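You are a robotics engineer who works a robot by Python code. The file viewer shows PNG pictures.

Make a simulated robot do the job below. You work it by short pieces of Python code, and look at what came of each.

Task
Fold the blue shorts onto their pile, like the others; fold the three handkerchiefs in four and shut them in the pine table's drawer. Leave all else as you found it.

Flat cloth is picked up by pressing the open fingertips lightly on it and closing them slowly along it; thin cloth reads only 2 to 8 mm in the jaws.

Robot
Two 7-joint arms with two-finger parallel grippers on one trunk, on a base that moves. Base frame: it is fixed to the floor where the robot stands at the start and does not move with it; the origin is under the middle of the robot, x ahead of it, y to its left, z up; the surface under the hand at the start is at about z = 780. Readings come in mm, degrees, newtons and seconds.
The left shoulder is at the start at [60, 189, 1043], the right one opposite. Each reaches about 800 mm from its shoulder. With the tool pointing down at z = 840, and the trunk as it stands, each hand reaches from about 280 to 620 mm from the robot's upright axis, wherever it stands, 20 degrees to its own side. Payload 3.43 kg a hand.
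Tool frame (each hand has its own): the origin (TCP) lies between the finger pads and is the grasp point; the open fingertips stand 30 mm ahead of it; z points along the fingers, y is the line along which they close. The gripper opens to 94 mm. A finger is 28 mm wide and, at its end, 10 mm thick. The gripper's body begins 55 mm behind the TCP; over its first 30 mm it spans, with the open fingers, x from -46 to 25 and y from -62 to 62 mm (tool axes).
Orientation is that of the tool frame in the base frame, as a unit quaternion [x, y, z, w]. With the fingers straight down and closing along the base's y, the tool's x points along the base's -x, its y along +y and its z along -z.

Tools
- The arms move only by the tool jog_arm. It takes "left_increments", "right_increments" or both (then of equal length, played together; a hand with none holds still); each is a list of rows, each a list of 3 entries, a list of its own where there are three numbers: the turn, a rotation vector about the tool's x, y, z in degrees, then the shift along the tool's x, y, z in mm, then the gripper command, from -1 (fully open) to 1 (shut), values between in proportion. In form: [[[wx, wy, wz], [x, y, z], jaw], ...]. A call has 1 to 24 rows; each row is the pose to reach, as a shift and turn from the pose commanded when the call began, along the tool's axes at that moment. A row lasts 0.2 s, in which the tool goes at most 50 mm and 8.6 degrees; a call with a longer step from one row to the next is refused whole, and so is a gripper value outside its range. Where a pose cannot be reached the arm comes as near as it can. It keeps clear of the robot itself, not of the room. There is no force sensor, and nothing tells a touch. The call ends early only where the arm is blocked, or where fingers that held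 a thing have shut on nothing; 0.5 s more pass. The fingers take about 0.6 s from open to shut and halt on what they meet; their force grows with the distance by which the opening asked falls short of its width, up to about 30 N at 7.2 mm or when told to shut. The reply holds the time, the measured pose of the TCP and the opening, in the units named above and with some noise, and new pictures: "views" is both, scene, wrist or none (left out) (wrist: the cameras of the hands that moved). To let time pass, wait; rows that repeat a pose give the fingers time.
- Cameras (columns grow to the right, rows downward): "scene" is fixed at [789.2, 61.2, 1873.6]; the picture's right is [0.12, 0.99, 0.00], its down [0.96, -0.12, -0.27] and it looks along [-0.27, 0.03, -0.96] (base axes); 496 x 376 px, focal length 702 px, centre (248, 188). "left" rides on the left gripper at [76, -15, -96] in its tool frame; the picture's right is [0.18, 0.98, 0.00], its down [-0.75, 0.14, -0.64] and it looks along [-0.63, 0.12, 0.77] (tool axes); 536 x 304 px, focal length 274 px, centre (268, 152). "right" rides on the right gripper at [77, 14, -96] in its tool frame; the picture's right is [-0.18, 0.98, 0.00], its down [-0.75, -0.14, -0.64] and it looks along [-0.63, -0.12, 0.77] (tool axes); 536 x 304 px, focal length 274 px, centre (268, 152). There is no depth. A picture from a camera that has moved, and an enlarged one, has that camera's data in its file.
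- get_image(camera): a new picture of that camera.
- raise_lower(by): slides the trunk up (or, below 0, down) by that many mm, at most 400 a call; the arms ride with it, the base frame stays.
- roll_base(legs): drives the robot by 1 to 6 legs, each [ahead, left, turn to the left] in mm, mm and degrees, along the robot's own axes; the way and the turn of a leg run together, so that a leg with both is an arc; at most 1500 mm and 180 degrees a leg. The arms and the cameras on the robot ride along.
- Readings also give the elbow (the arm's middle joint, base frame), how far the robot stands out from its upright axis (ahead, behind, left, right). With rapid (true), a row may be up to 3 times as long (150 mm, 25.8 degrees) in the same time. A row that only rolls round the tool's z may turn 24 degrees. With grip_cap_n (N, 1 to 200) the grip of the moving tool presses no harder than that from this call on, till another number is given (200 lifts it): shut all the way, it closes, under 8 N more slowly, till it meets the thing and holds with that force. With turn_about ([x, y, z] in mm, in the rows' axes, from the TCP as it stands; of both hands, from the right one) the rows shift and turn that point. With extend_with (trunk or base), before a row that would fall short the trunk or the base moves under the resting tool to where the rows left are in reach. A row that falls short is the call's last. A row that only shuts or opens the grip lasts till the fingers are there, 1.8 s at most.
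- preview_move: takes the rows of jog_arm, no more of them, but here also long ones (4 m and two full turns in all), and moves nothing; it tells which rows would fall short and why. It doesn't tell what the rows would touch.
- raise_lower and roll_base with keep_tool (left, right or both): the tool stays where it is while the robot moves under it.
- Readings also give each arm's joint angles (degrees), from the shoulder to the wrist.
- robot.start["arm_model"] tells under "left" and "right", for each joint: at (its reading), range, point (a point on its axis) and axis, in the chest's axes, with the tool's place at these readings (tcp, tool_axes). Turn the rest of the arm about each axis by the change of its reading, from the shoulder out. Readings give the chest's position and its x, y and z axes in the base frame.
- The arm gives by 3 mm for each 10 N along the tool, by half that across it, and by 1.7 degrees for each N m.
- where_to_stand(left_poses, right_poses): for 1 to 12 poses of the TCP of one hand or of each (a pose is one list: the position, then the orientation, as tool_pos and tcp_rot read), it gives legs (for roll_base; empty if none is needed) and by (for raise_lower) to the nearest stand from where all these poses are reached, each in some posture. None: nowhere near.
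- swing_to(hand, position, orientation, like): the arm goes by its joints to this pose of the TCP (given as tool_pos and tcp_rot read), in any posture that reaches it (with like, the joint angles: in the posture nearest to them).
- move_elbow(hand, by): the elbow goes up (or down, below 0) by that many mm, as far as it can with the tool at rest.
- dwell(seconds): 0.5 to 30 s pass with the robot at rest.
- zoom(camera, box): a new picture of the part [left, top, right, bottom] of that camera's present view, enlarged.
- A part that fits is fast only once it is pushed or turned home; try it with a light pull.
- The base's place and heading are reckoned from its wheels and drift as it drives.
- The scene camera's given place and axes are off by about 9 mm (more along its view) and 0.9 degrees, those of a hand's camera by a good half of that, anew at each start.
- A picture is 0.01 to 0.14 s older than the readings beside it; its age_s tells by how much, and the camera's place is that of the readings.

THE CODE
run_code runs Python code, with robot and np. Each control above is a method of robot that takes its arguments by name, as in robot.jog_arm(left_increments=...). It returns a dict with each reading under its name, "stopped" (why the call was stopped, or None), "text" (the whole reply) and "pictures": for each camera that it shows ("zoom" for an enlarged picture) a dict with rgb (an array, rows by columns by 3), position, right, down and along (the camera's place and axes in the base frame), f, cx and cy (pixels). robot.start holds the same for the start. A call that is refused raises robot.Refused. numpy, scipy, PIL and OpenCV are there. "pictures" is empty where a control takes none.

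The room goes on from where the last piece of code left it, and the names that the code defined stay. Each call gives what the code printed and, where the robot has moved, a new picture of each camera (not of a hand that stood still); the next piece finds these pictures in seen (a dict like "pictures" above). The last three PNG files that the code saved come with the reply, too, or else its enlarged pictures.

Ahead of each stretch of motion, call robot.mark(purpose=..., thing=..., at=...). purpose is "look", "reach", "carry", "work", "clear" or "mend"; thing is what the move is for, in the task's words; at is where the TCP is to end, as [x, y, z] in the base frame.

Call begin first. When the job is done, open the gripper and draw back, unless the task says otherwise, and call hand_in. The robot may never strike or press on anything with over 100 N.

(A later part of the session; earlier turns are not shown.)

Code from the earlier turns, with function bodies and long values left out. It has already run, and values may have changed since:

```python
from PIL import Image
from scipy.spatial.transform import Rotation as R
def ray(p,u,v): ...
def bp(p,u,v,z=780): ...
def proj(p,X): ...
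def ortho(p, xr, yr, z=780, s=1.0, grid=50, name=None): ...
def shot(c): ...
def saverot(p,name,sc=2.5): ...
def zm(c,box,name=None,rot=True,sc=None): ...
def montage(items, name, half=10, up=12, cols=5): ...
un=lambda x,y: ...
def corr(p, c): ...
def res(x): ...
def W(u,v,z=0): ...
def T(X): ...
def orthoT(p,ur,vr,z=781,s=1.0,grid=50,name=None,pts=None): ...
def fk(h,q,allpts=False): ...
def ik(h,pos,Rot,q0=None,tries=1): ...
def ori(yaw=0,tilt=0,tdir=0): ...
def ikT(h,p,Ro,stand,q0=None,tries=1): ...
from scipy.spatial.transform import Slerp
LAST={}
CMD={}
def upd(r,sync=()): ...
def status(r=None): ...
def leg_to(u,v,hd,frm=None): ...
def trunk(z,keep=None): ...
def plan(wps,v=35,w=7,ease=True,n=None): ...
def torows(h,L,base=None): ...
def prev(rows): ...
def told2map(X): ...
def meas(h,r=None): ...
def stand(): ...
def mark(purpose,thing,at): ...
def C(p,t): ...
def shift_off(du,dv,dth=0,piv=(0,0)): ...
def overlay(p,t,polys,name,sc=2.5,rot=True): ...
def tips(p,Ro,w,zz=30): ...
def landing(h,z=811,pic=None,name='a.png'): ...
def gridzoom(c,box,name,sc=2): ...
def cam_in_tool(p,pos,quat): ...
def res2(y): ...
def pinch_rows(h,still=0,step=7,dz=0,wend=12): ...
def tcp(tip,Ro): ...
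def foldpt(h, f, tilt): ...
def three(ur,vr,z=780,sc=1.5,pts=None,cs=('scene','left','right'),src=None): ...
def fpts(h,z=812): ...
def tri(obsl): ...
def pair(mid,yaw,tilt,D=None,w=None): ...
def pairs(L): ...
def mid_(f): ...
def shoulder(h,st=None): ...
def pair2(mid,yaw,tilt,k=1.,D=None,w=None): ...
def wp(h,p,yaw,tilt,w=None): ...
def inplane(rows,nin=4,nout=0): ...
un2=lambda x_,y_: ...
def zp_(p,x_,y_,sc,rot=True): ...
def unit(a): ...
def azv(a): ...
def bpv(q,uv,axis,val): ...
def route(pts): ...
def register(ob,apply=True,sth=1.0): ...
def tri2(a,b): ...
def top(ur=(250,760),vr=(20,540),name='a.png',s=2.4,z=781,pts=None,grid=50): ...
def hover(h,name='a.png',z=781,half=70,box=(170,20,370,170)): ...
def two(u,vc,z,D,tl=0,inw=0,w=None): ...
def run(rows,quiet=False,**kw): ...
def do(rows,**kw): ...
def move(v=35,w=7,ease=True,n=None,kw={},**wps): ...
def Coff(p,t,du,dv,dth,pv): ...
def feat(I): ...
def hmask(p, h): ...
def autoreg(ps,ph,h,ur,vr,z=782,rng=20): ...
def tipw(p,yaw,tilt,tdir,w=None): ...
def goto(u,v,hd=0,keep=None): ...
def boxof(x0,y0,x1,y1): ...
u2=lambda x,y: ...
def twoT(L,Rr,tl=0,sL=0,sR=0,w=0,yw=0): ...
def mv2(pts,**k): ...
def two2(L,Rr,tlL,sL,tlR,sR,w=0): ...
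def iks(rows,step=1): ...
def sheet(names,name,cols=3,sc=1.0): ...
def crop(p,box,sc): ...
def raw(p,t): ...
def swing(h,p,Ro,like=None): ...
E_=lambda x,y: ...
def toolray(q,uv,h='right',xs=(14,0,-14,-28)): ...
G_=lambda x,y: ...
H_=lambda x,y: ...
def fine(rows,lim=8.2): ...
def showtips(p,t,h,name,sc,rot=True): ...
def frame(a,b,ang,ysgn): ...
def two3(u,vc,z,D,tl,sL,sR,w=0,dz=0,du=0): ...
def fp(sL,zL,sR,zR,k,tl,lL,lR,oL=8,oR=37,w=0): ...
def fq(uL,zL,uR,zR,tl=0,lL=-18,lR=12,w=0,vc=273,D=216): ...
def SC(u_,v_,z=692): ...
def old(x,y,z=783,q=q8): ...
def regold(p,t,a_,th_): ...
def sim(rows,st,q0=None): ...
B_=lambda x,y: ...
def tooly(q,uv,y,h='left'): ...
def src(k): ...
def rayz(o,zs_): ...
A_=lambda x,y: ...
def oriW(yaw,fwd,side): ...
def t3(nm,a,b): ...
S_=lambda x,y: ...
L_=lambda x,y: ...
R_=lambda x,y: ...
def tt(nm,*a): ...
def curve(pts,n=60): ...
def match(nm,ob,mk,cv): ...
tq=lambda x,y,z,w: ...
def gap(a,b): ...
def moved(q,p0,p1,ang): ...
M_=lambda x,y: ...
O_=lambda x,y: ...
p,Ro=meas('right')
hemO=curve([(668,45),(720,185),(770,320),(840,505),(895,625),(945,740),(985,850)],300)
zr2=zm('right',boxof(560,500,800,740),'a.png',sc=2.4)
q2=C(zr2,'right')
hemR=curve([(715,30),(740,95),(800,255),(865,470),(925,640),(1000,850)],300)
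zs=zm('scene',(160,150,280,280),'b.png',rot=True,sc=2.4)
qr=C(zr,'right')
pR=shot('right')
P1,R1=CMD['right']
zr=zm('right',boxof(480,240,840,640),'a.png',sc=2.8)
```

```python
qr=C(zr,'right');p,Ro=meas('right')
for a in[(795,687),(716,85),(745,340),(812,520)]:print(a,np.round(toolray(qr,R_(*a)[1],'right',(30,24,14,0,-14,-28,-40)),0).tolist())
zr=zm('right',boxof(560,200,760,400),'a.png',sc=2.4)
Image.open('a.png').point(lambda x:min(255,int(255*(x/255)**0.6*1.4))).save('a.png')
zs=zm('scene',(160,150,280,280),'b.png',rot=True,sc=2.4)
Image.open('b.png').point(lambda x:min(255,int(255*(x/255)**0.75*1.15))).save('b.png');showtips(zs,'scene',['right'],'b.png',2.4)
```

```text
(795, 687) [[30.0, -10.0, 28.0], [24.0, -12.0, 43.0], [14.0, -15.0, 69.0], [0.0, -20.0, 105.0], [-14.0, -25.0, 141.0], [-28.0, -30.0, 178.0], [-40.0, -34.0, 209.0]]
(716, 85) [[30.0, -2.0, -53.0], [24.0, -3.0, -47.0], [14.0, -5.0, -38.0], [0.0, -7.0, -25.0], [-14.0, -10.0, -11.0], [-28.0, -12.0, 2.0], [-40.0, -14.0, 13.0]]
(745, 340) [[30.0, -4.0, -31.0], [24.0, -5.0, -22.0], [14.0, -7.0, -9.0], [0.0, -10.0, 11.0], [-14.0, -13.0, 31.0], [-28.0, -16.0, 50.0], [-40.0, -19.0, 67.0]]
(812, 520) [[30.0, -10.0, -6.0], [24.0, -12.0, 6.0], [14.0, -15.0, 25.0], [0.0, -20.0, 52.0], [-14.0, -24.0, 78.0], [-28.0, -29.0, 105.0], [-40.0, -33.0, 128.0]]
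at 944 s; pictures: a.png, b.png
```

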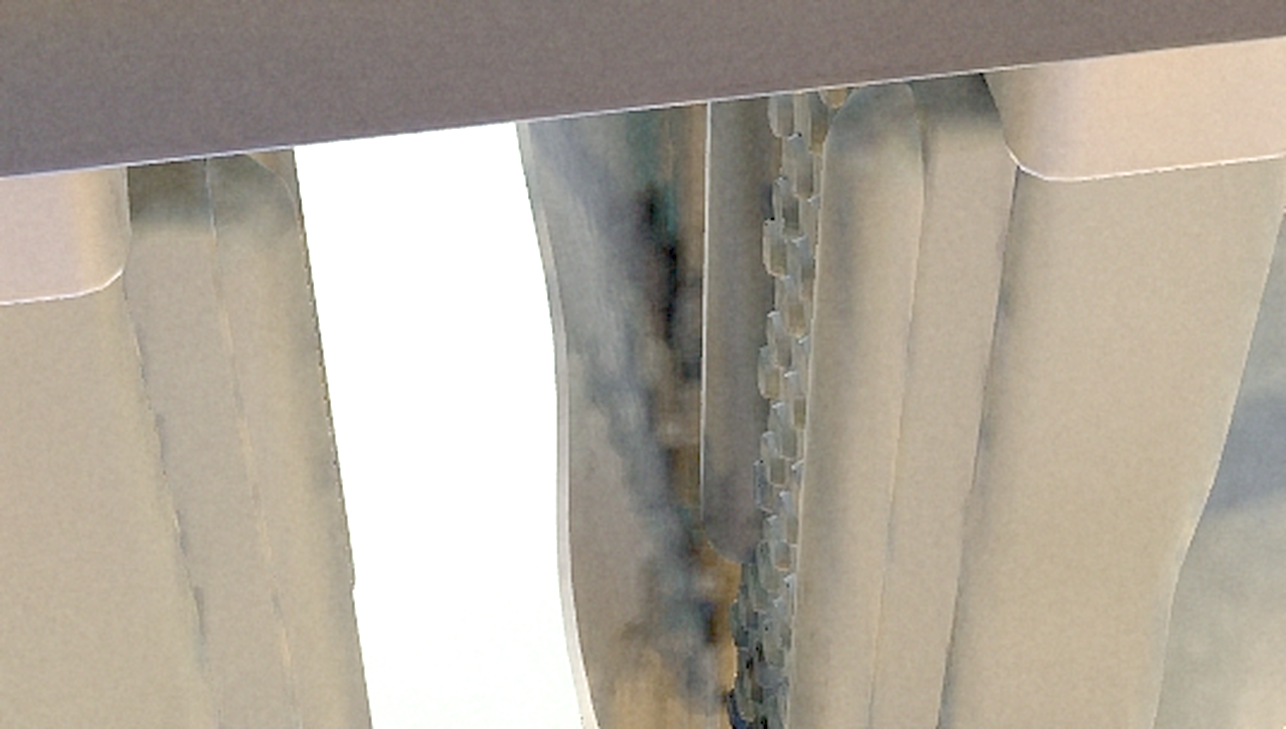

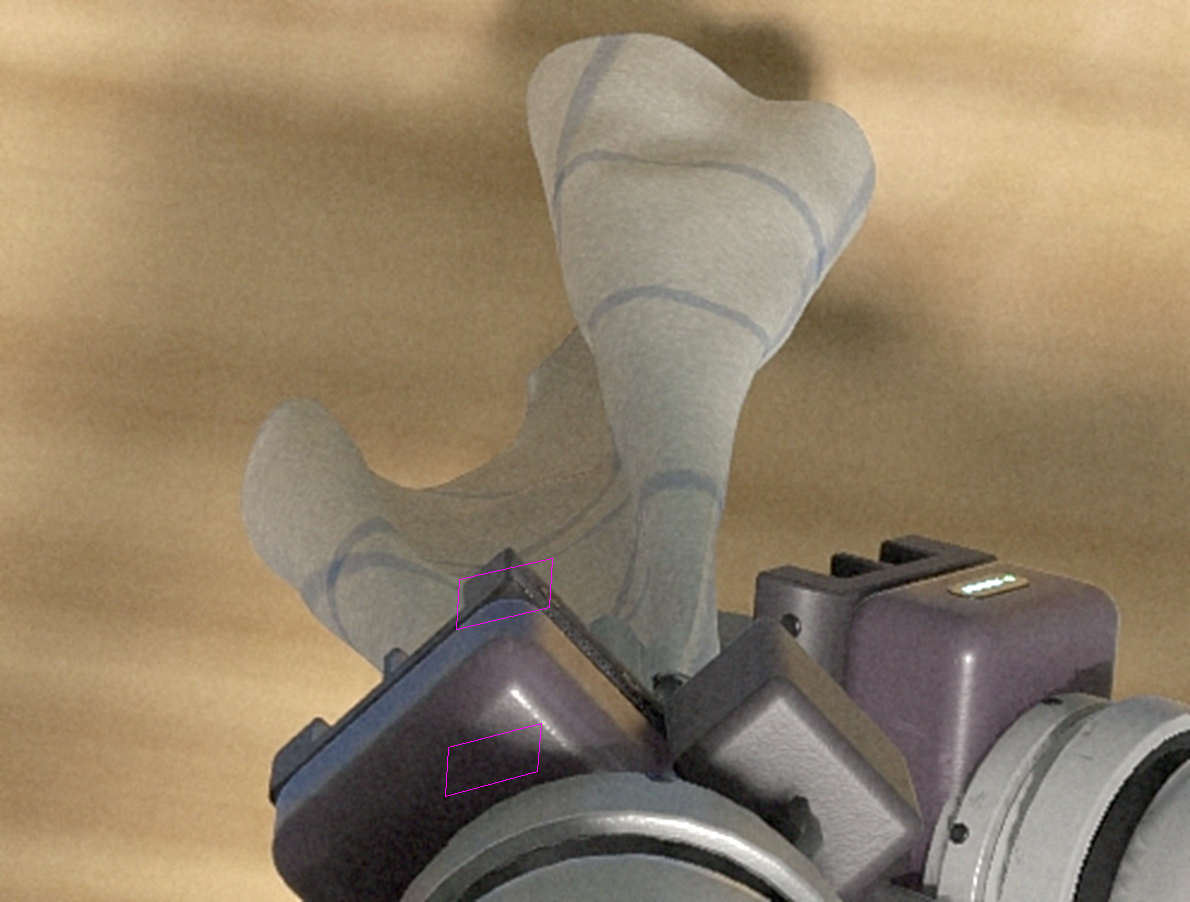

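```python
P1,R1=CMD['right']
run({'right':[(P1+R1@np.array([x,y,z]),R1,w) for x,y,z,w in[(1,-3,2,14),(1,-6,2,0),(1,-6,2,0)]]})
zr=zm('right',boxof(480,240,840,640),'a.png',sc=2.8)
Image.open('a.png').point(lambda x:min(255,int(255*(x/255)**0.7*1.2))).save('a.png')
```

```text
t 944.6 stand [  43.7  116.2    0.2 1288.2]
left [ 539.8  185.6 1142. ] err [-0.2  0.6 -0. ] rot err 0.2 w 1.9 q [-16.1  34.2  11.3  87.3  -0.1  47.1 -24.2]
right [508.9 173.1 984.6] err [-0.4  1.1  0. ] rot err 0.3 w 5.9 q [ -12.    51.8   35.9   70.4   79.9   49.1 -150.8]
at 945 s; pictures: scene, right, a.png
```

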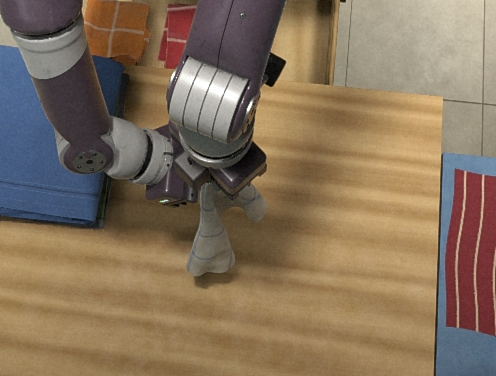

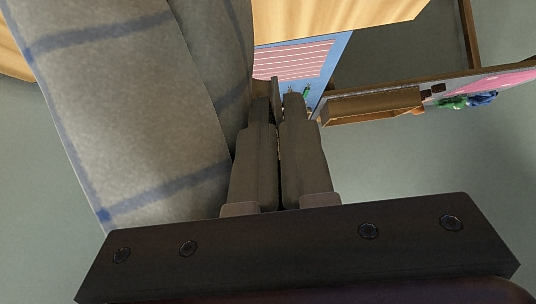

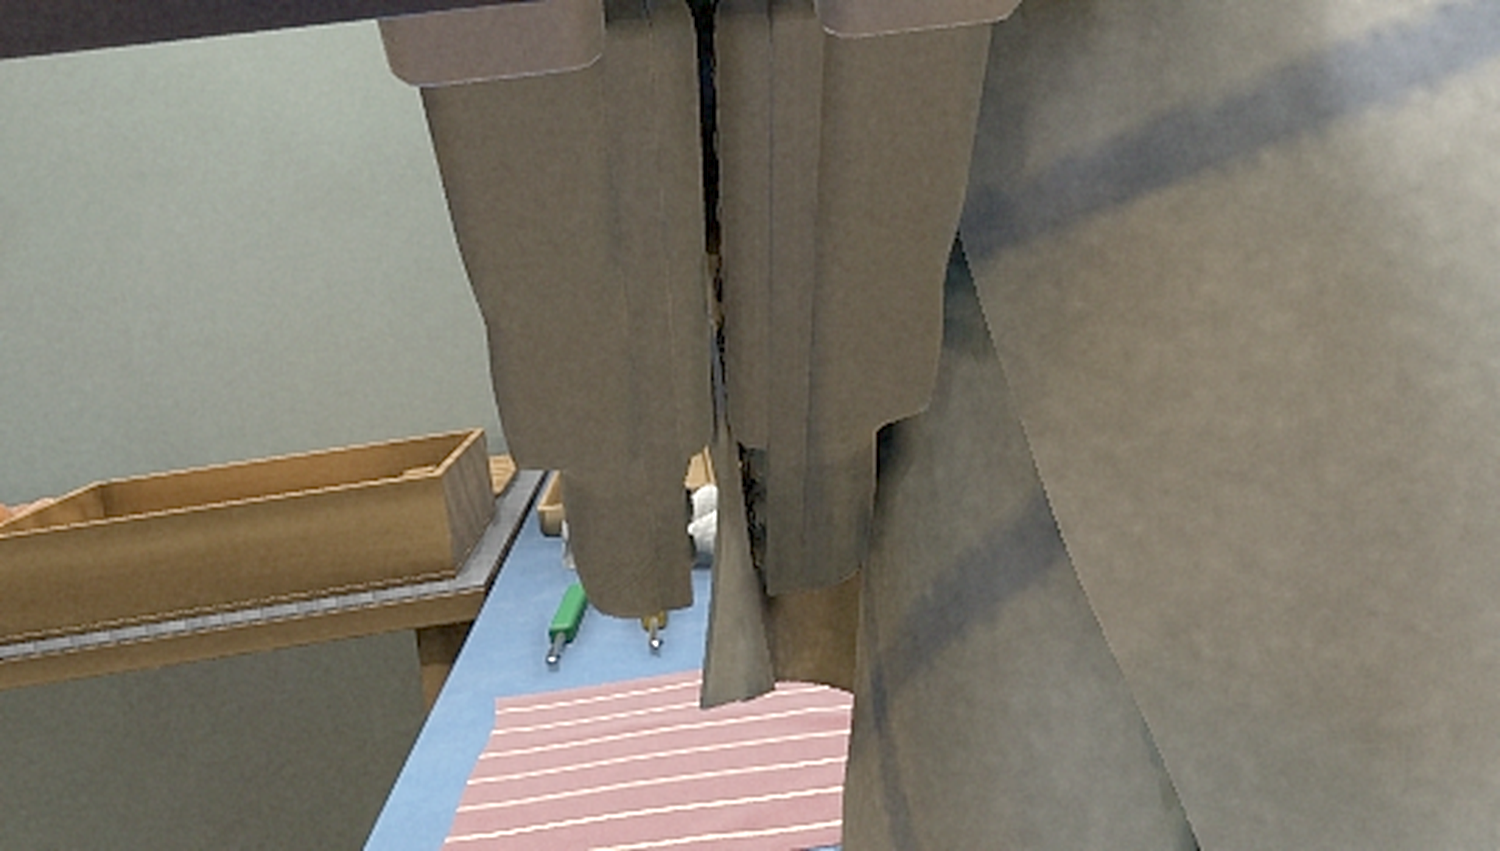

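```python
import inspect
status()
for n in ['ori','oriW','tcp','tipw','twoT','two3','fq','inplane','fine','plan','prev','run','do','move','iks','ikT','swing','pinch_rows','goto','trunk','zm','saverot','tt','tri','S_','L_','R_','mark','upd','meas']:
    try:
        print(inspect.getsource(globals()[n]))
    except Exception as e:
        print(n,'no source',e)
```

```text
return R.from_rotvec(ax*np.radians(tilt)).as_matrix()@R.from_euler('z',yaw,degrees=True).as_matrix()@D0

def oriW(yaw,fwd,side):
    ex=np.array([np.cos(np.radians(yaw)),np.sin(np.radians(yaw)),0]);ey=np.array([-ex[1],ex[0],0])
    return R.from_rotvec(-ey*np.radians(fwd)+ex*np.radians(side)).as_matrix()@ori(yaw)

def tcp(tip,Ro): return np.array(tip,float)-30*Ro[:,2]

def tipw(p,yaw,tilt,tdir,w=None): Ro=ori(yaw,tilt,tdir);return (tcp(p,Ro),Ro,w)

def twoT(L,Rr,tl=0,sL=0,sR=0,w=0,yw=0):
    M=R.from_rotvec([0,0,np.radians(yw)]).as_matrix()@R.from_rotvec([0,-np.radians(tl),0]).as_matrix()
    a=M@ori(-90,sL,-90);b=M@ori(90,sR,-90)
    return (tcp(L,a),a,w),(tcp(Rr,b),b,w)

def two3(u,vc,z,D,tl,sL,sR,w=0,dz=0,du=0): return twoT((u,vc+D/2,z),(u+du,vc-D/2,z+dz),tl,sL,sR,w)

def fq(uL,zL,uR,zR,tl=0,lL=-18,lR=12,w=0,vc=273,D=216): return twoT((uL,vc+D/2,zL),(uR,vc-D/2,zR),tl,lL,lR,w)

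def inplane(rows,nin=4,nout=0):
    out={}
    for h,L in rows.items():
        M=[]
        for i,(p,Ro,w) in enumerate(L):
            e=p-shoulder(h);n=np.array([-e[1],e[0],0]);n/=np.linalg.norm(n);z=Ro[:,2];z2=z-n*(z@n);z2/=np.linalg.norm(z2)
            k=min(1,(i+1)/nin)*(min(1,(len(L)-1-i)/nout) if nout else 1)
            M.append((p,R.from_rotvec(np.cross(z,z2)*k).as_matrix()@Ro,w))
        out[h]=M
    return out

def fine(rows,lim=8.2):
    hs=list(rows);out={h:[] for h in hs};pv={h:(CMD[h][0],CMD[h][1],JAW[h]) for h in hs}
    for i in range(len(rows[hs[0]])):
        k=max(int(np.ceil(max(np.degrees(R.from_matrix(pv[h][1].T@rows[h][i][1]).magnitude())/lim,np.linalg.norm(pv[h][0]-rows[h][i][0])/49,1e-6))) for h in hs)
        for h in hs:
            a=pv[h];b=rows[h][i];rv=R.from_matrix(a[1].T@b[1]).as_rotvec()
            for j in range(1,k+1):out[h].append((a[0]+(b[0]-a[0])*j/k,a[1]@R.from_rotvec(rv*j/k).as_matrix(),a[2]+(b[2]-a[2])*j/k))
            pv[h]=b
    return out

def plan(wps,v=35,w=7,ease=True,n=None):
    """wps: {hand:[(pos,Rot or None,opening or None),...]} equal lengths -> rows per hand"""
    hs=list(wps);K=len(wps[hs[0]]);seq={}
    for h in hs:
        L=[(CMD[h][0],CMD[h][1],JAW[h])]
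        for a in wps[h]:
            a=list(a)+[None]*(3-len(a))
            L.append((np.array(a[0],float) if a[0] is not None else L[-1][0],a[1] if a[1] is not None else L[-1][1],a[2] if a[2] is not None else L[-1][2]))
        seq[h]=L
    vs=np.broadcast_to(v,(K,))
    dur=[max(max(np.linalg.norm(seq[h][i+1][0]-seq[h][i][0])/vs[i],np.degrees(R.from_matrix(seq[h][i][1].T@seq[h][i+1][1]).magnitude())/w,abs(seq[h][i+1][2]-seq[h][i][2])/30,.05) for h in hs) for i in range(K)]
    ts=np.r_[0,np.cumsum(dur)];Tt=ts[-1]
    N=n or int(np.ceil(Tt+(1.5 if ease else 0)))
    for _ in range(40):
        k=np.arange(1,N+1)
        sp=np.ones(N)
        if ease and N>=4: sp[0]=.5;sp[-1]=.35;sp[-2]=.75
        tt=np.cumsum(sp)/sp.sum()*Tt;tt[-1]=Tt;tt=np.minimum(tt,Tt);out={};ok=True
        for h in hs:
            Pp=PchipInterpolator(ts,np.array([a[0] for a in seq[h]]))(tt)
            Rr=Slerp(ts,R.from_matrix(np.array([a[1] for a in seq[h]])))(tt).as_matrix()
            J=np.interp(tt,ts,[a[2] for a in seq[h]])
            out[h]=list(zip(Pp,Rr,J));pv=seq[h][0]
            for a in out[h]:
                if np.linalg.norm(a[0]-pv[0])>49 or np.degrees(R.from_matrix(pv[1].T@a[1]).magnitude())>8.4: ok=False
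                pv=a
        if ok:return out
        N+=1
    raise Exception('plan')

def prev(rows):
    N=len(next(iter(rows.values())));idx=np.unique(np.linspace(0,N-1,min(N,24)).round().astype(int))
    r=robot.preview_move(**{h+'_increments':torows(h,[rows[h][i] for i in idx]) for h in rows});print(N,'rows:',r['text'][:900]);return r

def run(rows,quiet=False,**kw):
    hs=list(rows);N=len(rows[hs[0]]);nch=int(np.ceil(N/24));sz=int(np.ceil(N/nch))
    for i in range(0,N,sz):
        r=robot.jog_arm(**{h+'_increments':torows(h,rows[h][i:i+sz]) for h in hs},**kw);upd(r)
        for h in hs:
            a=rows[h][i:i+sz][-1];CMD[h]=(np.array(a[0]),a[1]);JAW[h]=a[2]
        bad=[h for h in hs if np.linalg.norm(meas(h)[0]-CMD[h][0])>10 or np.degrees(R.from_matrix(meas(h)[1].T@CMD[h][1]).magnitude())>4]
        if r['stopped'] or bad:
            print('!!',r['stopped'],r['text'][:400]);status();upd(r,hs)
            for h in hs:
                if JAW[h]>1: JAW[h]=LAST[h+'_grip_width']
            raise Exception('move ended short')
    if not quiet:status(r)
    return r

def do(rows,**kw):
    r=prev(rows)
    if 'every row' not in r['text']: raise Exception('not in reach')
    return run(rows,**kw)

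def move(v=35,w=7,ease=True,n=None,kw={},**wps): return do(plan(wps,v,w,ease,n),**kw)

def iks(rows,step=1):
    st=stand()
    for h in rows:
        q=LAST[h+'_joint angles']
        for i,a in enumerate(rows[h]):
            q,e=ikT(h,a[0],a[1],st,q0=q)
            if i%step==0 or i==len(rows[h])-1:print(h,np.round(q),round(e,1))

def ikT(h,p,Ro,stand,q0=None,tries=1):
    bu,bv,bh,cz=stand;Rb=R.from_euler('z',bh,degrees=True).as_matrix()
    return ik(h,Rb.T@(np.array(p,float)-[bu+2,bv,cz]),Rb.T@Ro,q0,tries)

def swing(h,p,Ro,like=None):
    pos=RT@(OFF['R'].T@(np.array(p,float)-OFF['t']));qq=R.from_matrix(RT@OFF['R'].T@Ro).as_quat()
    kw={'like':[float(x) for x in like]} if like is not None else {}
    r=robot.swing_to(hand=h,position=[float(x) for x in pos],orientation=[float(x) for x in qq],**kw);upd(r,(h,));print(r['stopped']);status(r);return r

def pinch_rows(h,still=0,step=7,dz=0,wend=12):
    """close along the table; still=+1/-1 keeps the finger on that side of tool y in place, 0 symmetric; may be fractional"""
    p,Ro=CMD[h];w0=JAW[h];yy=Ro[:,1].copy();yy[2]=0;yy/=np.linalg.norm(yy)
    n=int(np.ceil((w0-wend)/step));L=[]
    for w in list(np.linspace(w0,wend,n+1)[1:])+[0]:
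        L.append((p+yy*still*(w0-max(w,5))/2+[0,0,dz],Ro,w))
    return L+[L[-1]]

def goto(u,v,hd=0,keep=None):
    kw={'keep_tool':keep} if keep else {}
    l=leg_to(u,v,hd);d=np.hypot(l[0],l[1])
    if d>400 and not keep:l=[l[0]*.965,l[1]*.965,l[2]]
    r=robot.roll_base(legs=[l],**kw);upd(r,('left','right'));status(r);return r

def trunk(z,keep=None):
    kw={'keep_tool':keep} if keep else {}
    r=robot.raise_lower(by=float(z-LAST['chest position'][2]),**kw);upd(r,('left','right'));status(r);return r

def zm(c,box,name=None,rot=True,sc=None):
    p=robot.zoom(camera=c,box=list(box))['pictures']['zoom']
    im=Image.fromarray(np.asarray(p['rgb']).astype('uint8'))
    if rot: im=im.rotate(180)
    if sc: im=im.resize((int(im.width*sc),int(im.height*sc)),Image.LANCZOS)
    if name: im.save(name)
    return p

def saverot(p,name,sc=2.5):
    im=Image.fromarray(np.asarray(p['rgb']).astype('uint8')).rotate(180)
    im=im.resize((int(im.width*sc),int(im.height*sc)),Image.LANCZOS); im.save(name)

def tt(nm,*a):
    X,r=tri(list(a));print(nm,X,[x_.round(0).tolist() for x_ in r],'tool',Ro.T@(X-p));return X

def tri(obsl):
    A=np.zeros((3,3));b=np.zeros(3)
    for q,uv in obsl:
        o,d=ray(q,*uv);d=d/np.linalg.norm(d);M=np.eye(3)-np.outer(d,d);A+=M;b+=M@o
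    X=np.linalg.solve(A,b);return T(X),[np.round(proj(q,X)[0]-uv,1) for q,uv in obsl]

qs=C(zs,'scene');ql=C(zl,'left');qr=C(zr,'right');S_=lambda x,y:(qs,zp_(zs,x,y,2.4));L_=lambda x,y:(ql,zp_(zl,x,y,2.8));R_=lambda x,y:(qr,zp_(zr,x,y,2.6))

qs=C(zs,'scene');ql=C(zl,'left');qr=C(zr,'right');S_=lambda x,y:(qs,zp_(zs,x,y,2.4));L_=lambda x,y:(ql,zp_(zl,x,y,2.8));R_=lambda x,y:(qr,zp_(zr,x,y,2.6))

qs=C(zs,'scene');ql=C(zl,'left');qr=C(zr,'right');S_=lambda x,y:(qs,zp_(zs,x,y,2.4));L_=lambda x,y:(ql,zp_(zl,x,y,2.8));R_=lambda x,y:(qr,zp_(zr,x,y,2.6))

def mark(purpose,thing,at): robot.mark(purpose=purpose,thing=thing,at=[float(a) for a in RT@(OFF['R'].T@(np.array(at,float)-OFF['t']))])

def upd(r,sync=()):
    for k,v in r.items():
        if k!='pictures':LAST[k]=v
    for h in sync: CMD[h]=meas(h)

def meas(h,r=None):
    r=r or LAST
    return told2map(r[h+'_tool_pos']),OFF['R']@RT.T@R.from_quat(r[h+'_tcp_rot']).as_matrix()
at 945 s; pictures: none, as the robot has not moved
```

```python
status()
sc_=robot.get_image(camera='scene')['pictures']['scene']
Image.fromarray(np.asarray(sc_['rgb']).astype('uint8')).resize((992,752),Image.LANCZOS).save('a.png')
pl=robot.get_image(camera='left')['pictures']['left'];saverot(pl,'b.png',2)
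pr=robot.get_image(camera='right')['pictures']['right'];saverot(pr,'c.png',2)
```

```text
t 944.6 stand [  43.7  116.2    0.2 1288.2]
left [ 539.8  185.6 1142. ] err [-0.2  0.6 -0. ] rot err 0.2 w 1.9 q [-16.1  34.2  11.3  87.3  -0.1  47.1 -24.2]
right [508.9 173.1 984.6] err [-0.4  1.1  0. ] rot err 0.3 w 5.9 q [ -12.    51.8   35.9   70.4   79.9   49.1 -150.8]
at 949 s; pictures: a.png, b.png, c.png
```

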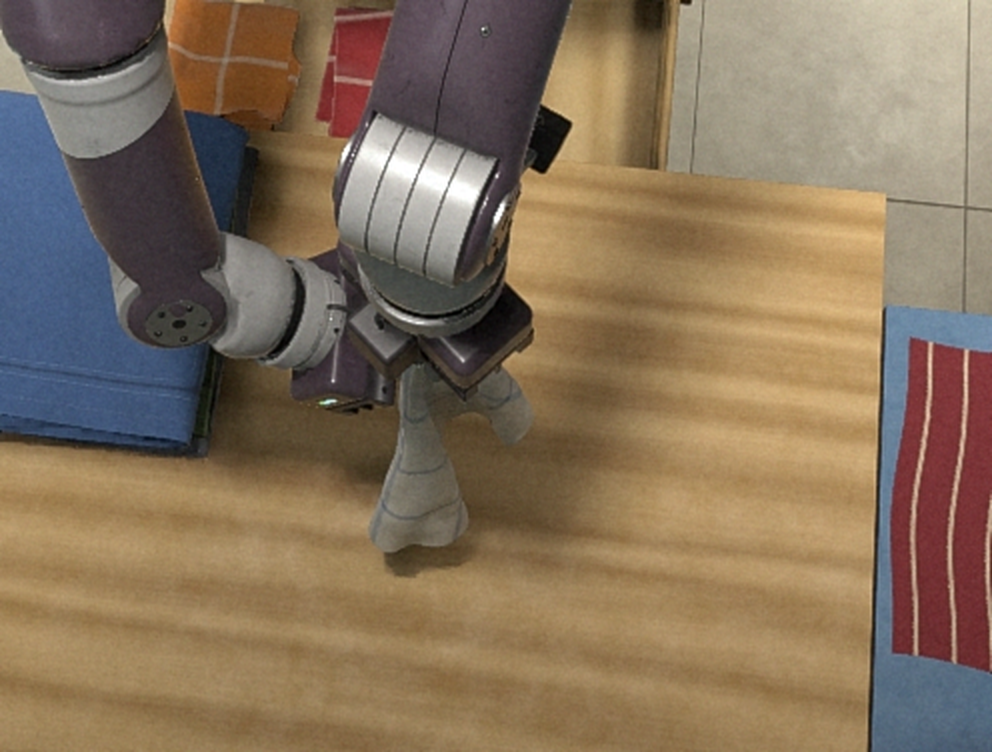

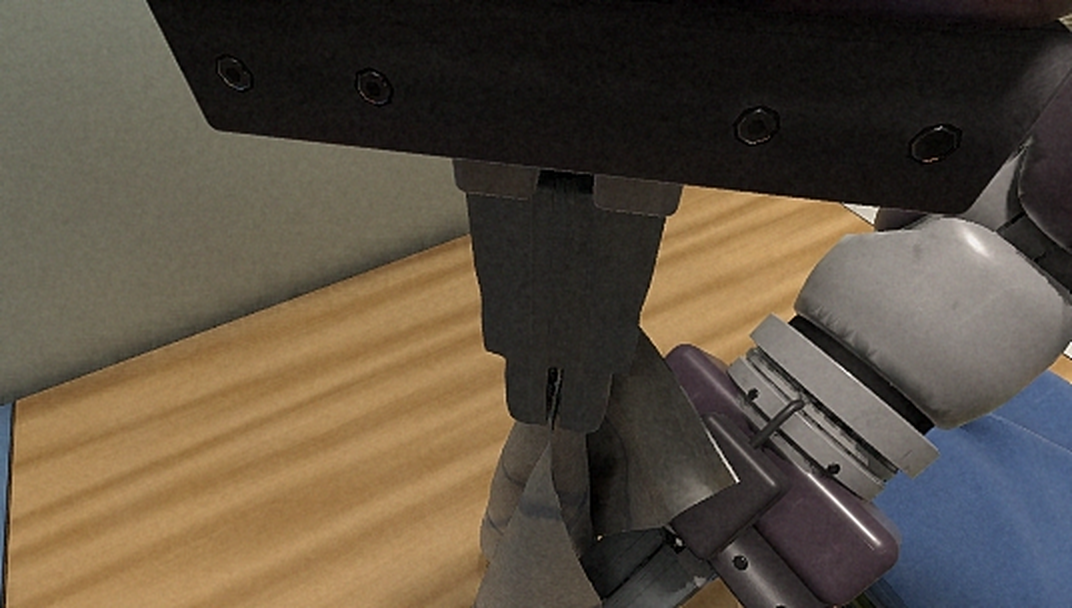

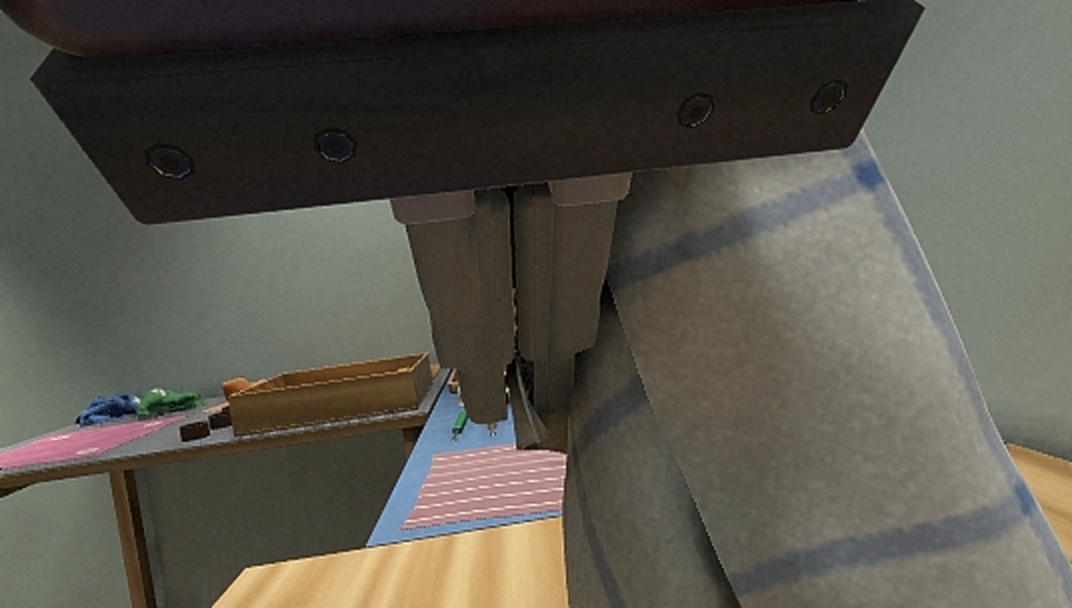

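```python
st=stand()
for s in (0,10,20,30,40):
    for (u,v,z) in ((520,231,1060),(520,286,1060),(610,286,1014),(450,286,905)):
        Ro=ori(90,s,-90)
        q,e=ikT('left',tcp((u,v,z),Ro),Ro,st,q0=np.array(LAST['left_joint angles'])+[0,0,0,0,0,0,130])
        print(s,(u,v,z),np.round(q),round(e,1))
for s in (0,10,20):
    Ro=ori(90,s,-90)
    q,e=ikT('right',tcp((520,89,1060),Ro),Ro,st,q0=np.array(LAST['right_joint angles']))
    print('R',s,np.round(q),round(e,1))
print([ (j['range']) for j in robot.start['arm_model']['left']['joints']] if 'joints' in robot.start['arm_model']['left'] else robot.start['arm_model']['left'])
```

```text
0 (520, 231, 1060) [-10.  35.  17.  93.   0.  36. 100.] 0.0
0 (520, 286, 1060) [-3. 33. 17. 94.  0. 35. 93.] 0.0
0 (610, 286, 1014) [-2. 56.  9. 70.  0. 45. 92.] 0.0
0 (450, 286, 905) [-3. 45. 32. 95.  0.  8. 93.] 0.0
10 (520, 231, 1060) [-5. 33. 19. 93. 17. 36. 80.] 0.0
10 (520, 286, 1060) [ 3. 33. 19. 93. 17. 37. 73.] 0.0
10 (610, 286, 1014) [ 2. 56. 10. 69. 14. 47. 78.] 0.0
10 (450, 286, 905) [ 3. 33. 57. 75. 33. 18. 54.] 0.0
20 (520, 231, 1060) [ 1. 32. 24. 90. 33. 40. 63.] 0.0
20 (520, 286, 1060) [ 8. 33. 22. 89. 30. 42. 58.] 0.0
20 (610, 286, 1014) [ 7. 57. 11. 66. 26. 51. 65.] 0.0
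20 (450, 286, 905) [10. 33. 61. 70. 46. 28. 36.] 0.0
30 (520, 231, 1060) [ 6. 33. 27. 87. 44. 46. 49.] 0.0
30 (520, 286, 1060) [13. 36. 24. 86. 40. 49. 46.] 0.0
30 (610, 286, 1014) [ 11.  71. -12.  78.  37.  55.  54.] 1.4
30 (450, 286, 905) [16. 40. 56. 69. 53. 37. 25.] 0.0
40 (520, 231, 1060) [10. 37. 28. 84. 52. 54. 40.] 0.0
40 (520, 286, 1060) [ 17.  58. -12. 104.  48.  55.  35.] 0.7
40 (610, 286, 1014) [ 14.  72. -12.  82.  47.  55.  44.] 18.5
40 (450, 286, 905) [21. 49. 47. 70. 56. 46. 18.] 0.0
R 0 [-21.  30.  31.  76.  -0.  43. -69.] 0.0
R 10 [-26.  32.  34.  68. -12.  51. -56.] 0.0
R 20 [-30.  52.   1.  85. -21.  55. -46.] 0.0
{'at': [12.85, 23.68, -7.75, 109.19, -0.27, 55.18, -12.35], 'range': [[-129.0, 129.0], [-18.0, 155.0], [-26.0, 95.0], [2.0, 147.0], [-164.0, 164.0], [-115.0, 55.0], [-172.0, 172.0]], 'point': [[58.8, 188.3, -99.4], [58.7, 188.2, 0.6], [120.6, 202.3, 146.1], [195.4, 219.3, 289.3], [283.9, 239.5, 268.0], [430.8, 273.0, 162.4], [430.4, 273.2, 92.4]], 'axis': [[-0.0013, -0.0006, 1.0], [-0.2223, 0.975, 0.0003], [-0.2223, 0.975, 0.0003], [-0.2223, 0.975, 0.0003], [-0.7983, -0.1822, 0.5741], [-0.2197, 0.9756, 0.0042], [0.0046, -0.0033, 1.0]], 'slides': [False, False, False, False, False, False, False], 'tcp': [429.8, 273.7, -42.6], 'tool_axes': [[-1.0, -0.0059, 0.0046], [-0.0059, 1.0, 0.0033], [-0.0046, 0.0033, -1.0]]}
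at 949 s; pictures: none, as the robot has not moved
```

```python
def tipof(h): return CMD[h][0]+30*CMD[h][1][:,2]
tL0,tR0=tipof('left'),tipof('right');print(tL0,tR0,np.linalg.norm(tL0-tR0))
tL1,tR1=np.array([520,236,1060.]),np.array([520,92,1060.])
RL=[ori(-40),ori(-7,3,-90),ori(25,10,-90),ori(58,18,-90),ori(90,22,-90)]
RR=Slerp([0,1],R.from_matrix([CMD['right'][1],ori(90,12,-90)]))(np.linspace(0,1,5)).as_matrix()
d0=tL0-tR0;d1=tL1-tR1
wl=[];wr=[]
for i,k in enumerate(np.linspace(0,1,5)):
    if i==0: continue
    a0=d0/np.linalg.norm(d0);a1=d1/np.linalg.norm(d1);om=np.arccos(a0@a1)
    a=(np.sin((1-k)*om)*a0+np.sin(k*om)*a1)/np.sin(om);Ld=[151,140,135,137,144][i]
    c=(1-k)*(tL0+tR0)/2+k*(tL1+tR1)/2
    wl.append((tcp(c+a*Ld/2,RL[i]),RL[i],0));wr.append((tcp(c-a*Ld/2,RR[i]),RR[i],0))
    print(np.round(c+a*Ld/2),np.round(c-a*Ld/2))
rows=plan({'left':wl,'right':wr},v=25,w=7)
iks(rows,4)
r=prev(rows)
```

```text
[ 540.  185. 1112.] [508.1 194.5 964.9] 150.81085111601476
[ 537.  207. 1108.] [509. 160. 979.]
[ 532.  223. 1097.] [ 512.  131. 1001.]
[ 527.  233. 1081.] [ 515.  108. 1028.]
[ 520.  236. 1060.] [ 520.   92. 1060.]
left [-15.  35.  11.  87.   0.  47. -22.] 0.0
left [-12.  34.  12.  89.   4.  45.  -1.] 0.0
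left [-7. 33. 13. 91. 12. 43. 15.] 0.0
left [-2. 34. 14. 92. 22. 42. 28.] 0.0
left [ 1. 35. 15. 94. 31. 41. 44.] 0.0
left [ 2. 37. 16. 95. 36. 40. 58.] 0.0
right [ -12.   52.   35.   70.   78.   48. -149.] 0.0
right [ -14.   46.   31.   78.   66.   38. -137.] 0.0
right [ -16.   43.   24.   84.   46.   31. -116.] 0.0
right [-20.  42.  18.  87.  19.  31. -88.] 0.0
right [-24.  42.  15.  86.  -3.  39. -64.] 0.0
right [-27.  43.  12.  82. -14.  49. -53.] 0.0
21 rows: every row is in reach
at 952 s; pictures: scene
```

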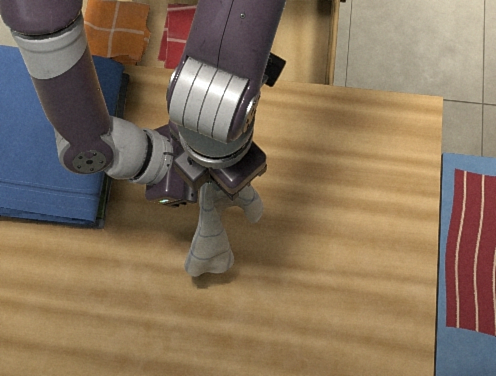

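```python
mark('work','white handkerchief',wl[-1][0])
run(rows)
zs=zm('scene',[120,130,340,330],'a.png',rot=False,sc=2)
pl=robot.get_image(camera='left')['pictures']['left'];saverot(pl,'b.png',2)
pr=robot.get_image(camera='right')['pictures']['right'];saverot(pr,'c.png',2)
```

```text
t 957.2 stand [  43.7  116.2    0.2 1288.3]
left [ 519.   247.5 1088.2] err [-1.   0.2  0.4] rot err 0.2 w 1.9 q [ 2.  34.8 17.4 95.4 36.7 39.1 57.5]
right [ 519.6   98.7 1089.2] err [-0.4  0.5 -0.1] rot err 0.3 w 5.5 q [-26.8  42.3  11.9  84.2 -14.2  47.8 -52.8]
at 959 s; pictures: scene, right, left, a.png, b.png, c.png
```

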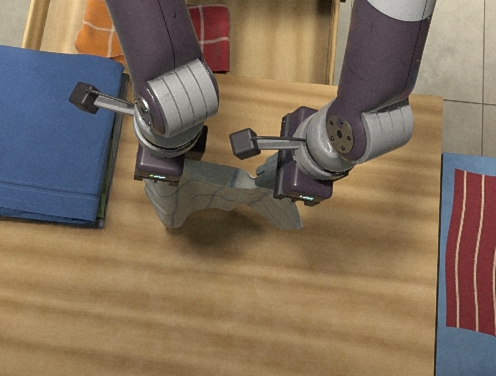

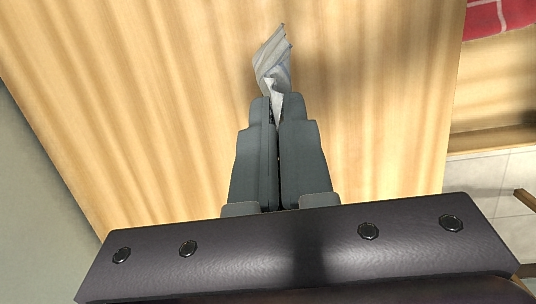

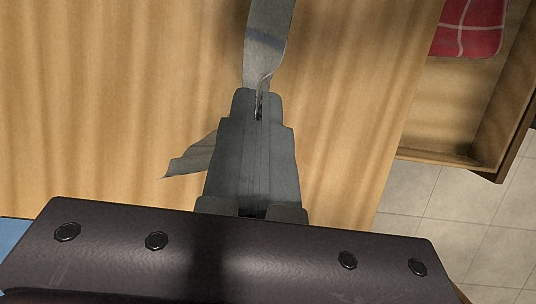

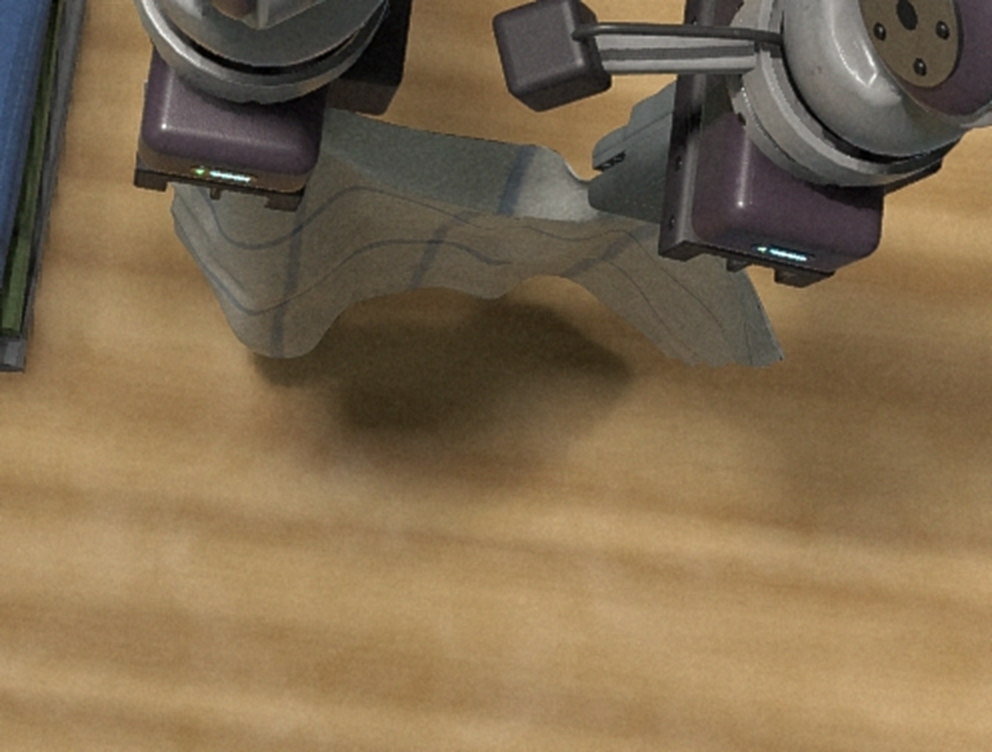

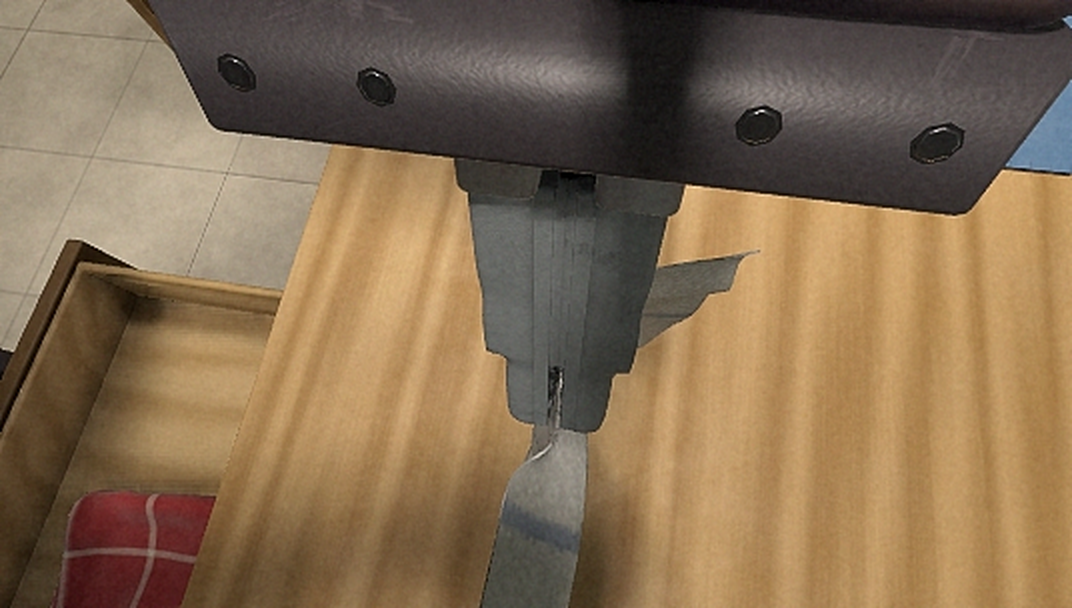

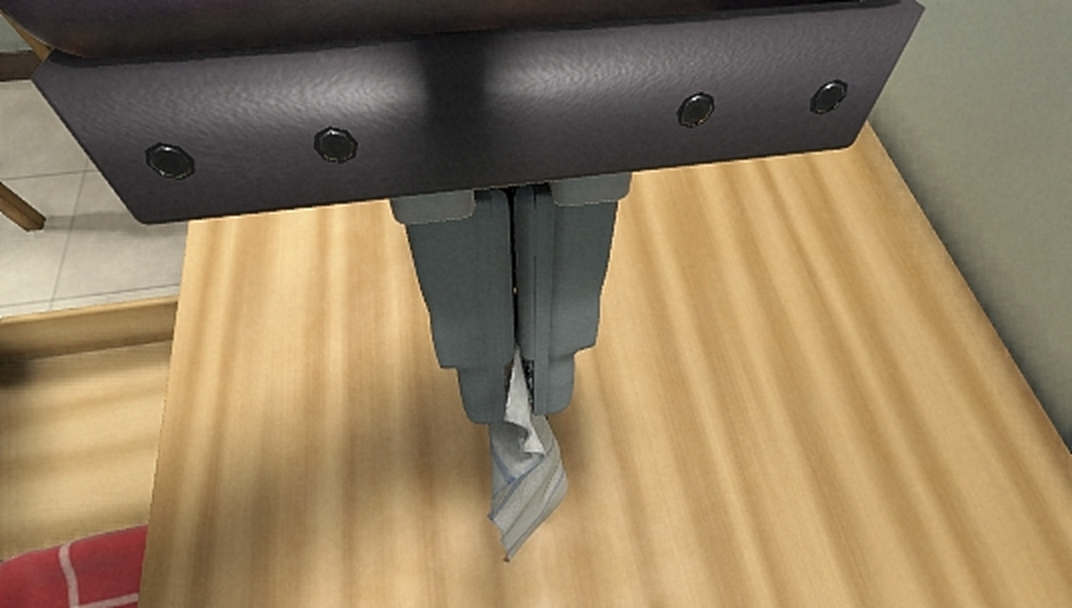

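```python
wl=[tipw((520,268,1060),90,16,-90,0)]
mark('work','white handkerchief',wl[-1][0])
rows=plan({'left':wl},v=6,w=2)
rows['left']=[(CMD['left'][0],CMD['left'][1],0)]*2+rows['left']
do(rows,grip_cap_n=1)
zs=zm('scene',[120,130,340,330],'a.png',rot=False,sc=2)
zl=zm('left',[170,0,370,150],'b.png',sc=2)
zr=zm('right',[170,0,370,150],'c.png',sc=2)
```

```text
9 rows: every row is in reach
t 960.9 stand [  43.7  116.2    0.2 1288.3]
left [ 519.9  273.  1088.8] err [-0.1 -3.3 -0. ] rot err 1.1 w 1.9 q [ 3.1 34.5 16.3 95.8 28.5 37.9 63.6]
right [ 520.3  103.5 1089.4] err [0.3 5.3 0.1] rot err 0.6 w 5.5 q [-27.2  42.5  11.8  83.9 -13.8  47.7 -52.8]
at 963 s; pictures: scene, right, left, a.png, b.png, c.png
```

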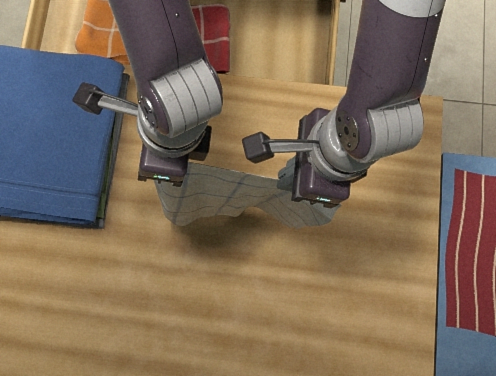

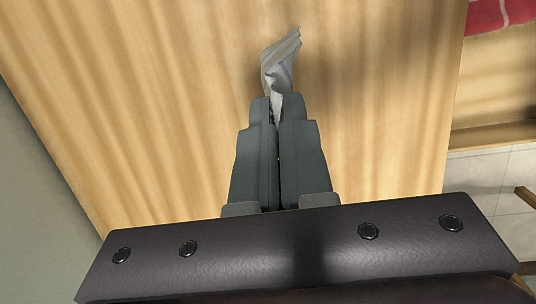

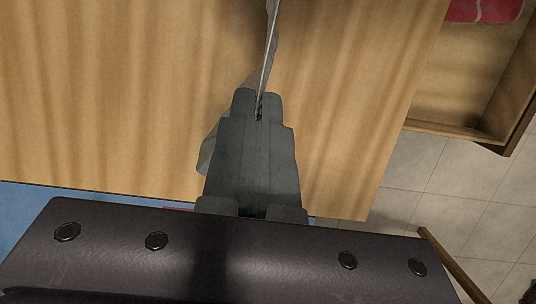

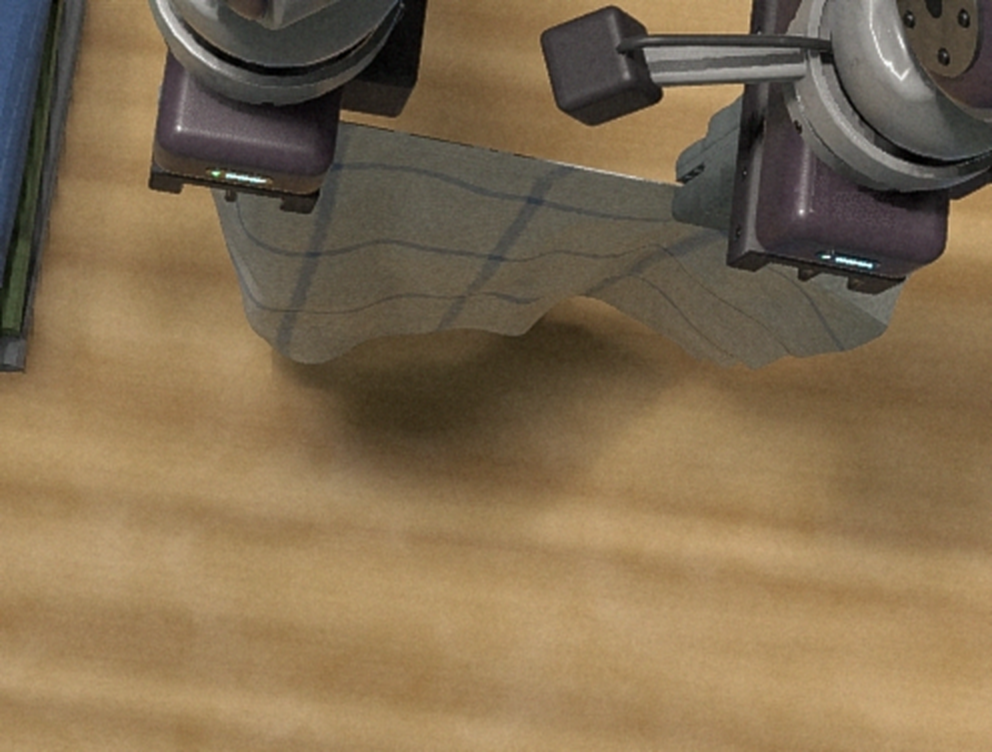

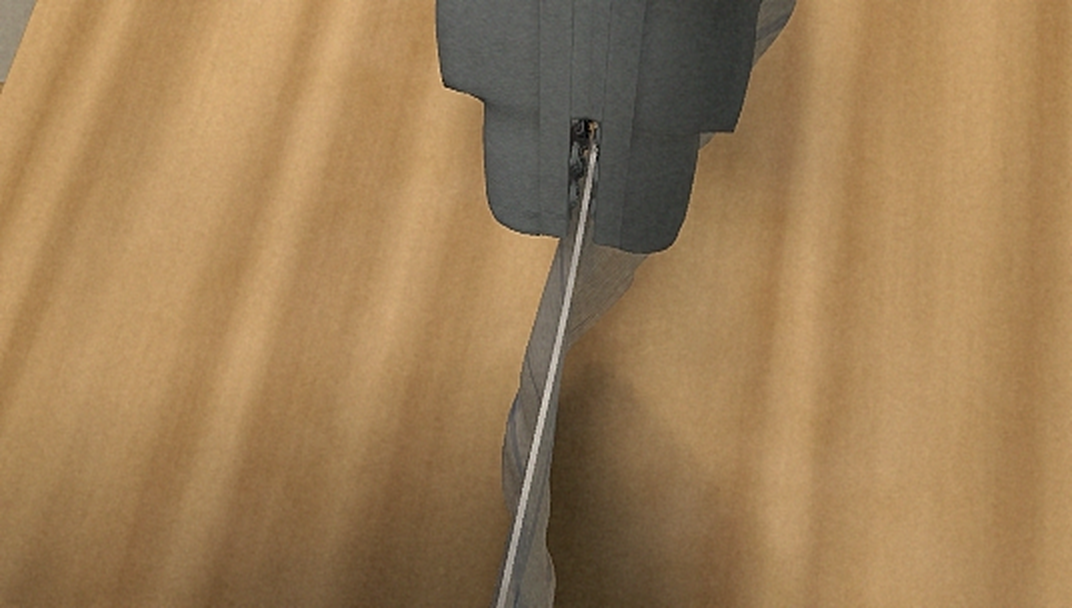

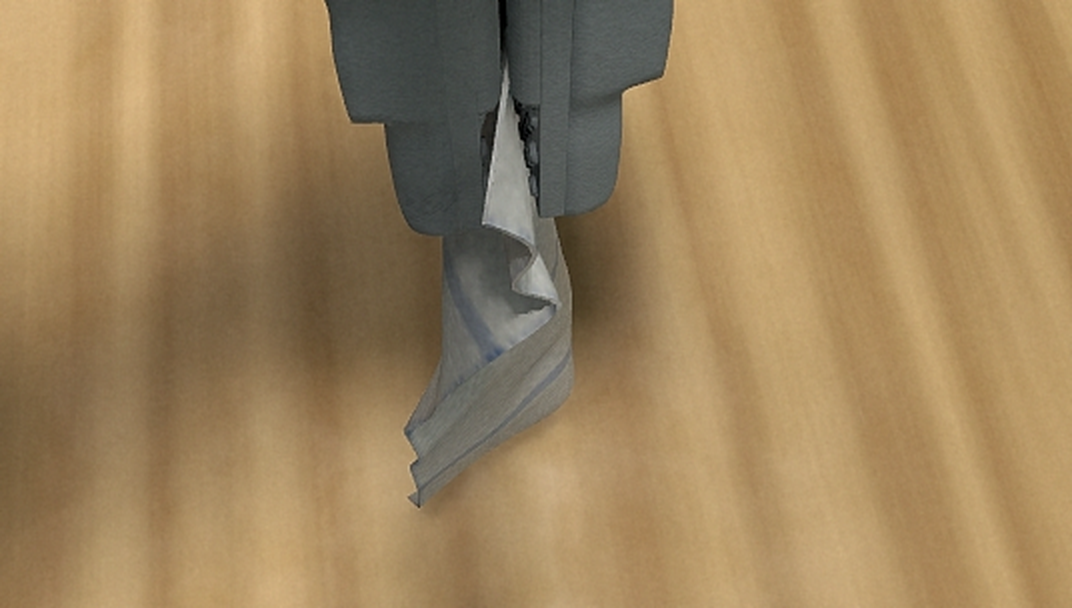

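```python
qs=C(zs,'scene');ql=C(zl,'left');qr=C(zr,'right')
def atu(q,uv,u0):
    o,d=ray(q,*uv);a=T(o);b=T(o+d*100);k=(u0-a[0])/(b[0]-a[0]);return a+k*(b-a)
def atz(q,uv,z0):
    o,d=ray(q,*uv);a=T(o);b=T(o+d*100);k=(z0-a[2])/(b[2]-a[2]);return a+k*(b-a)
for nm,xy in dict(l1=(340,123),mid=(556,163),fin=(678,183)).items():
    print(nm,atz(qs,zp_(zs,*xy,2,rot=False),1078).round(0))
for h in('left','right'):
    p,Ro=meas(h);print(h,(p+30*Ro[:,2]).round(1))
def toolpl(h,q,uv,y0=0):
    p,Ro=meas(h);o,d=ray(q,*uv);a=Ro.T@(T(o)-p);b=Ro.T@(T(o+d*100)-p);k=(y0-a[1])/(b[1]-a[1]);return a+k*(b-a)
def toolx(h,q,uv,x0):
    p,Ro=meas(h);o,d=ray(q,*uv);a=Ro.T@(T(o)-p);b=Ro.T@(T(o+d*100)-p);k=(x0-a[0])/(b[0]-a[0]);return a+k*(b-a)
for xy in((594,150),(580,238),(586,120)): print('L',xy,toolx('left',ql,zp_(zl,*xy,2),12).round(1))
for xy in((506,70),(484,222),(520,222)): print('R',xy,toolx('right',qr,zp_(zr,*xy,2),12).round(1))
```

```text
l1 [ 515.  142. 1078.]
mid [ 520.  212. 1078.]
fin [ 522.  252. 1078.]
left [ 519.8  264.2 1060.1]
right [ 520.3   97.6 1060. ]
L (594, 150) [12.   0.4 11.6]
L (580, 238) [12.   1.4 32.2]
L (586, 120) [12.   1.5  6. ]
R (506, 70) [12.  -0.7 -3.2]
R (484, 222) [12.   3.  30.2]
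R (520, 222) [12.  -1.7 31.8]
at 963 s; pictures: none, as the robot has not moved
```

```python
wl=[tipw((520,287,1060),90,13,-90,0)]
mark('work','white handkerchief',wl[-1][0])
rows=plan({'left':wl},v=5,w=2)
do(rows,grip_cap_n=1)
zs=zm('scene',[120,130,340,330],'a.png',rot=False,sc=2)
zl=zm('left',[170,0,370,150],'b.png',sc=2)
zr=zm('right',[170,0,370,150],'c.png',sc=2)
```

```text
5 rows: every row is in reach
t 964.2 stand [  43.7  116.2    0.2 1288.3]
left [ 519.9  289.7 1090. ] err [-0.1 -4.1  0.8] rot err 0.8 w 1.9 q [ 3.9 34.4 15.6 95.9 22.8 37.5 67.3]
right [ 520.6  103.7 1089.6] err [0.6 5.5 0.3] rot err 0.6 w 5.2 q [-27.2  42.6  11.8  83.8 -13.8  47.8 -52.7]
at 965 s; pictures: scene, left, a.png, b.png, c.png
```

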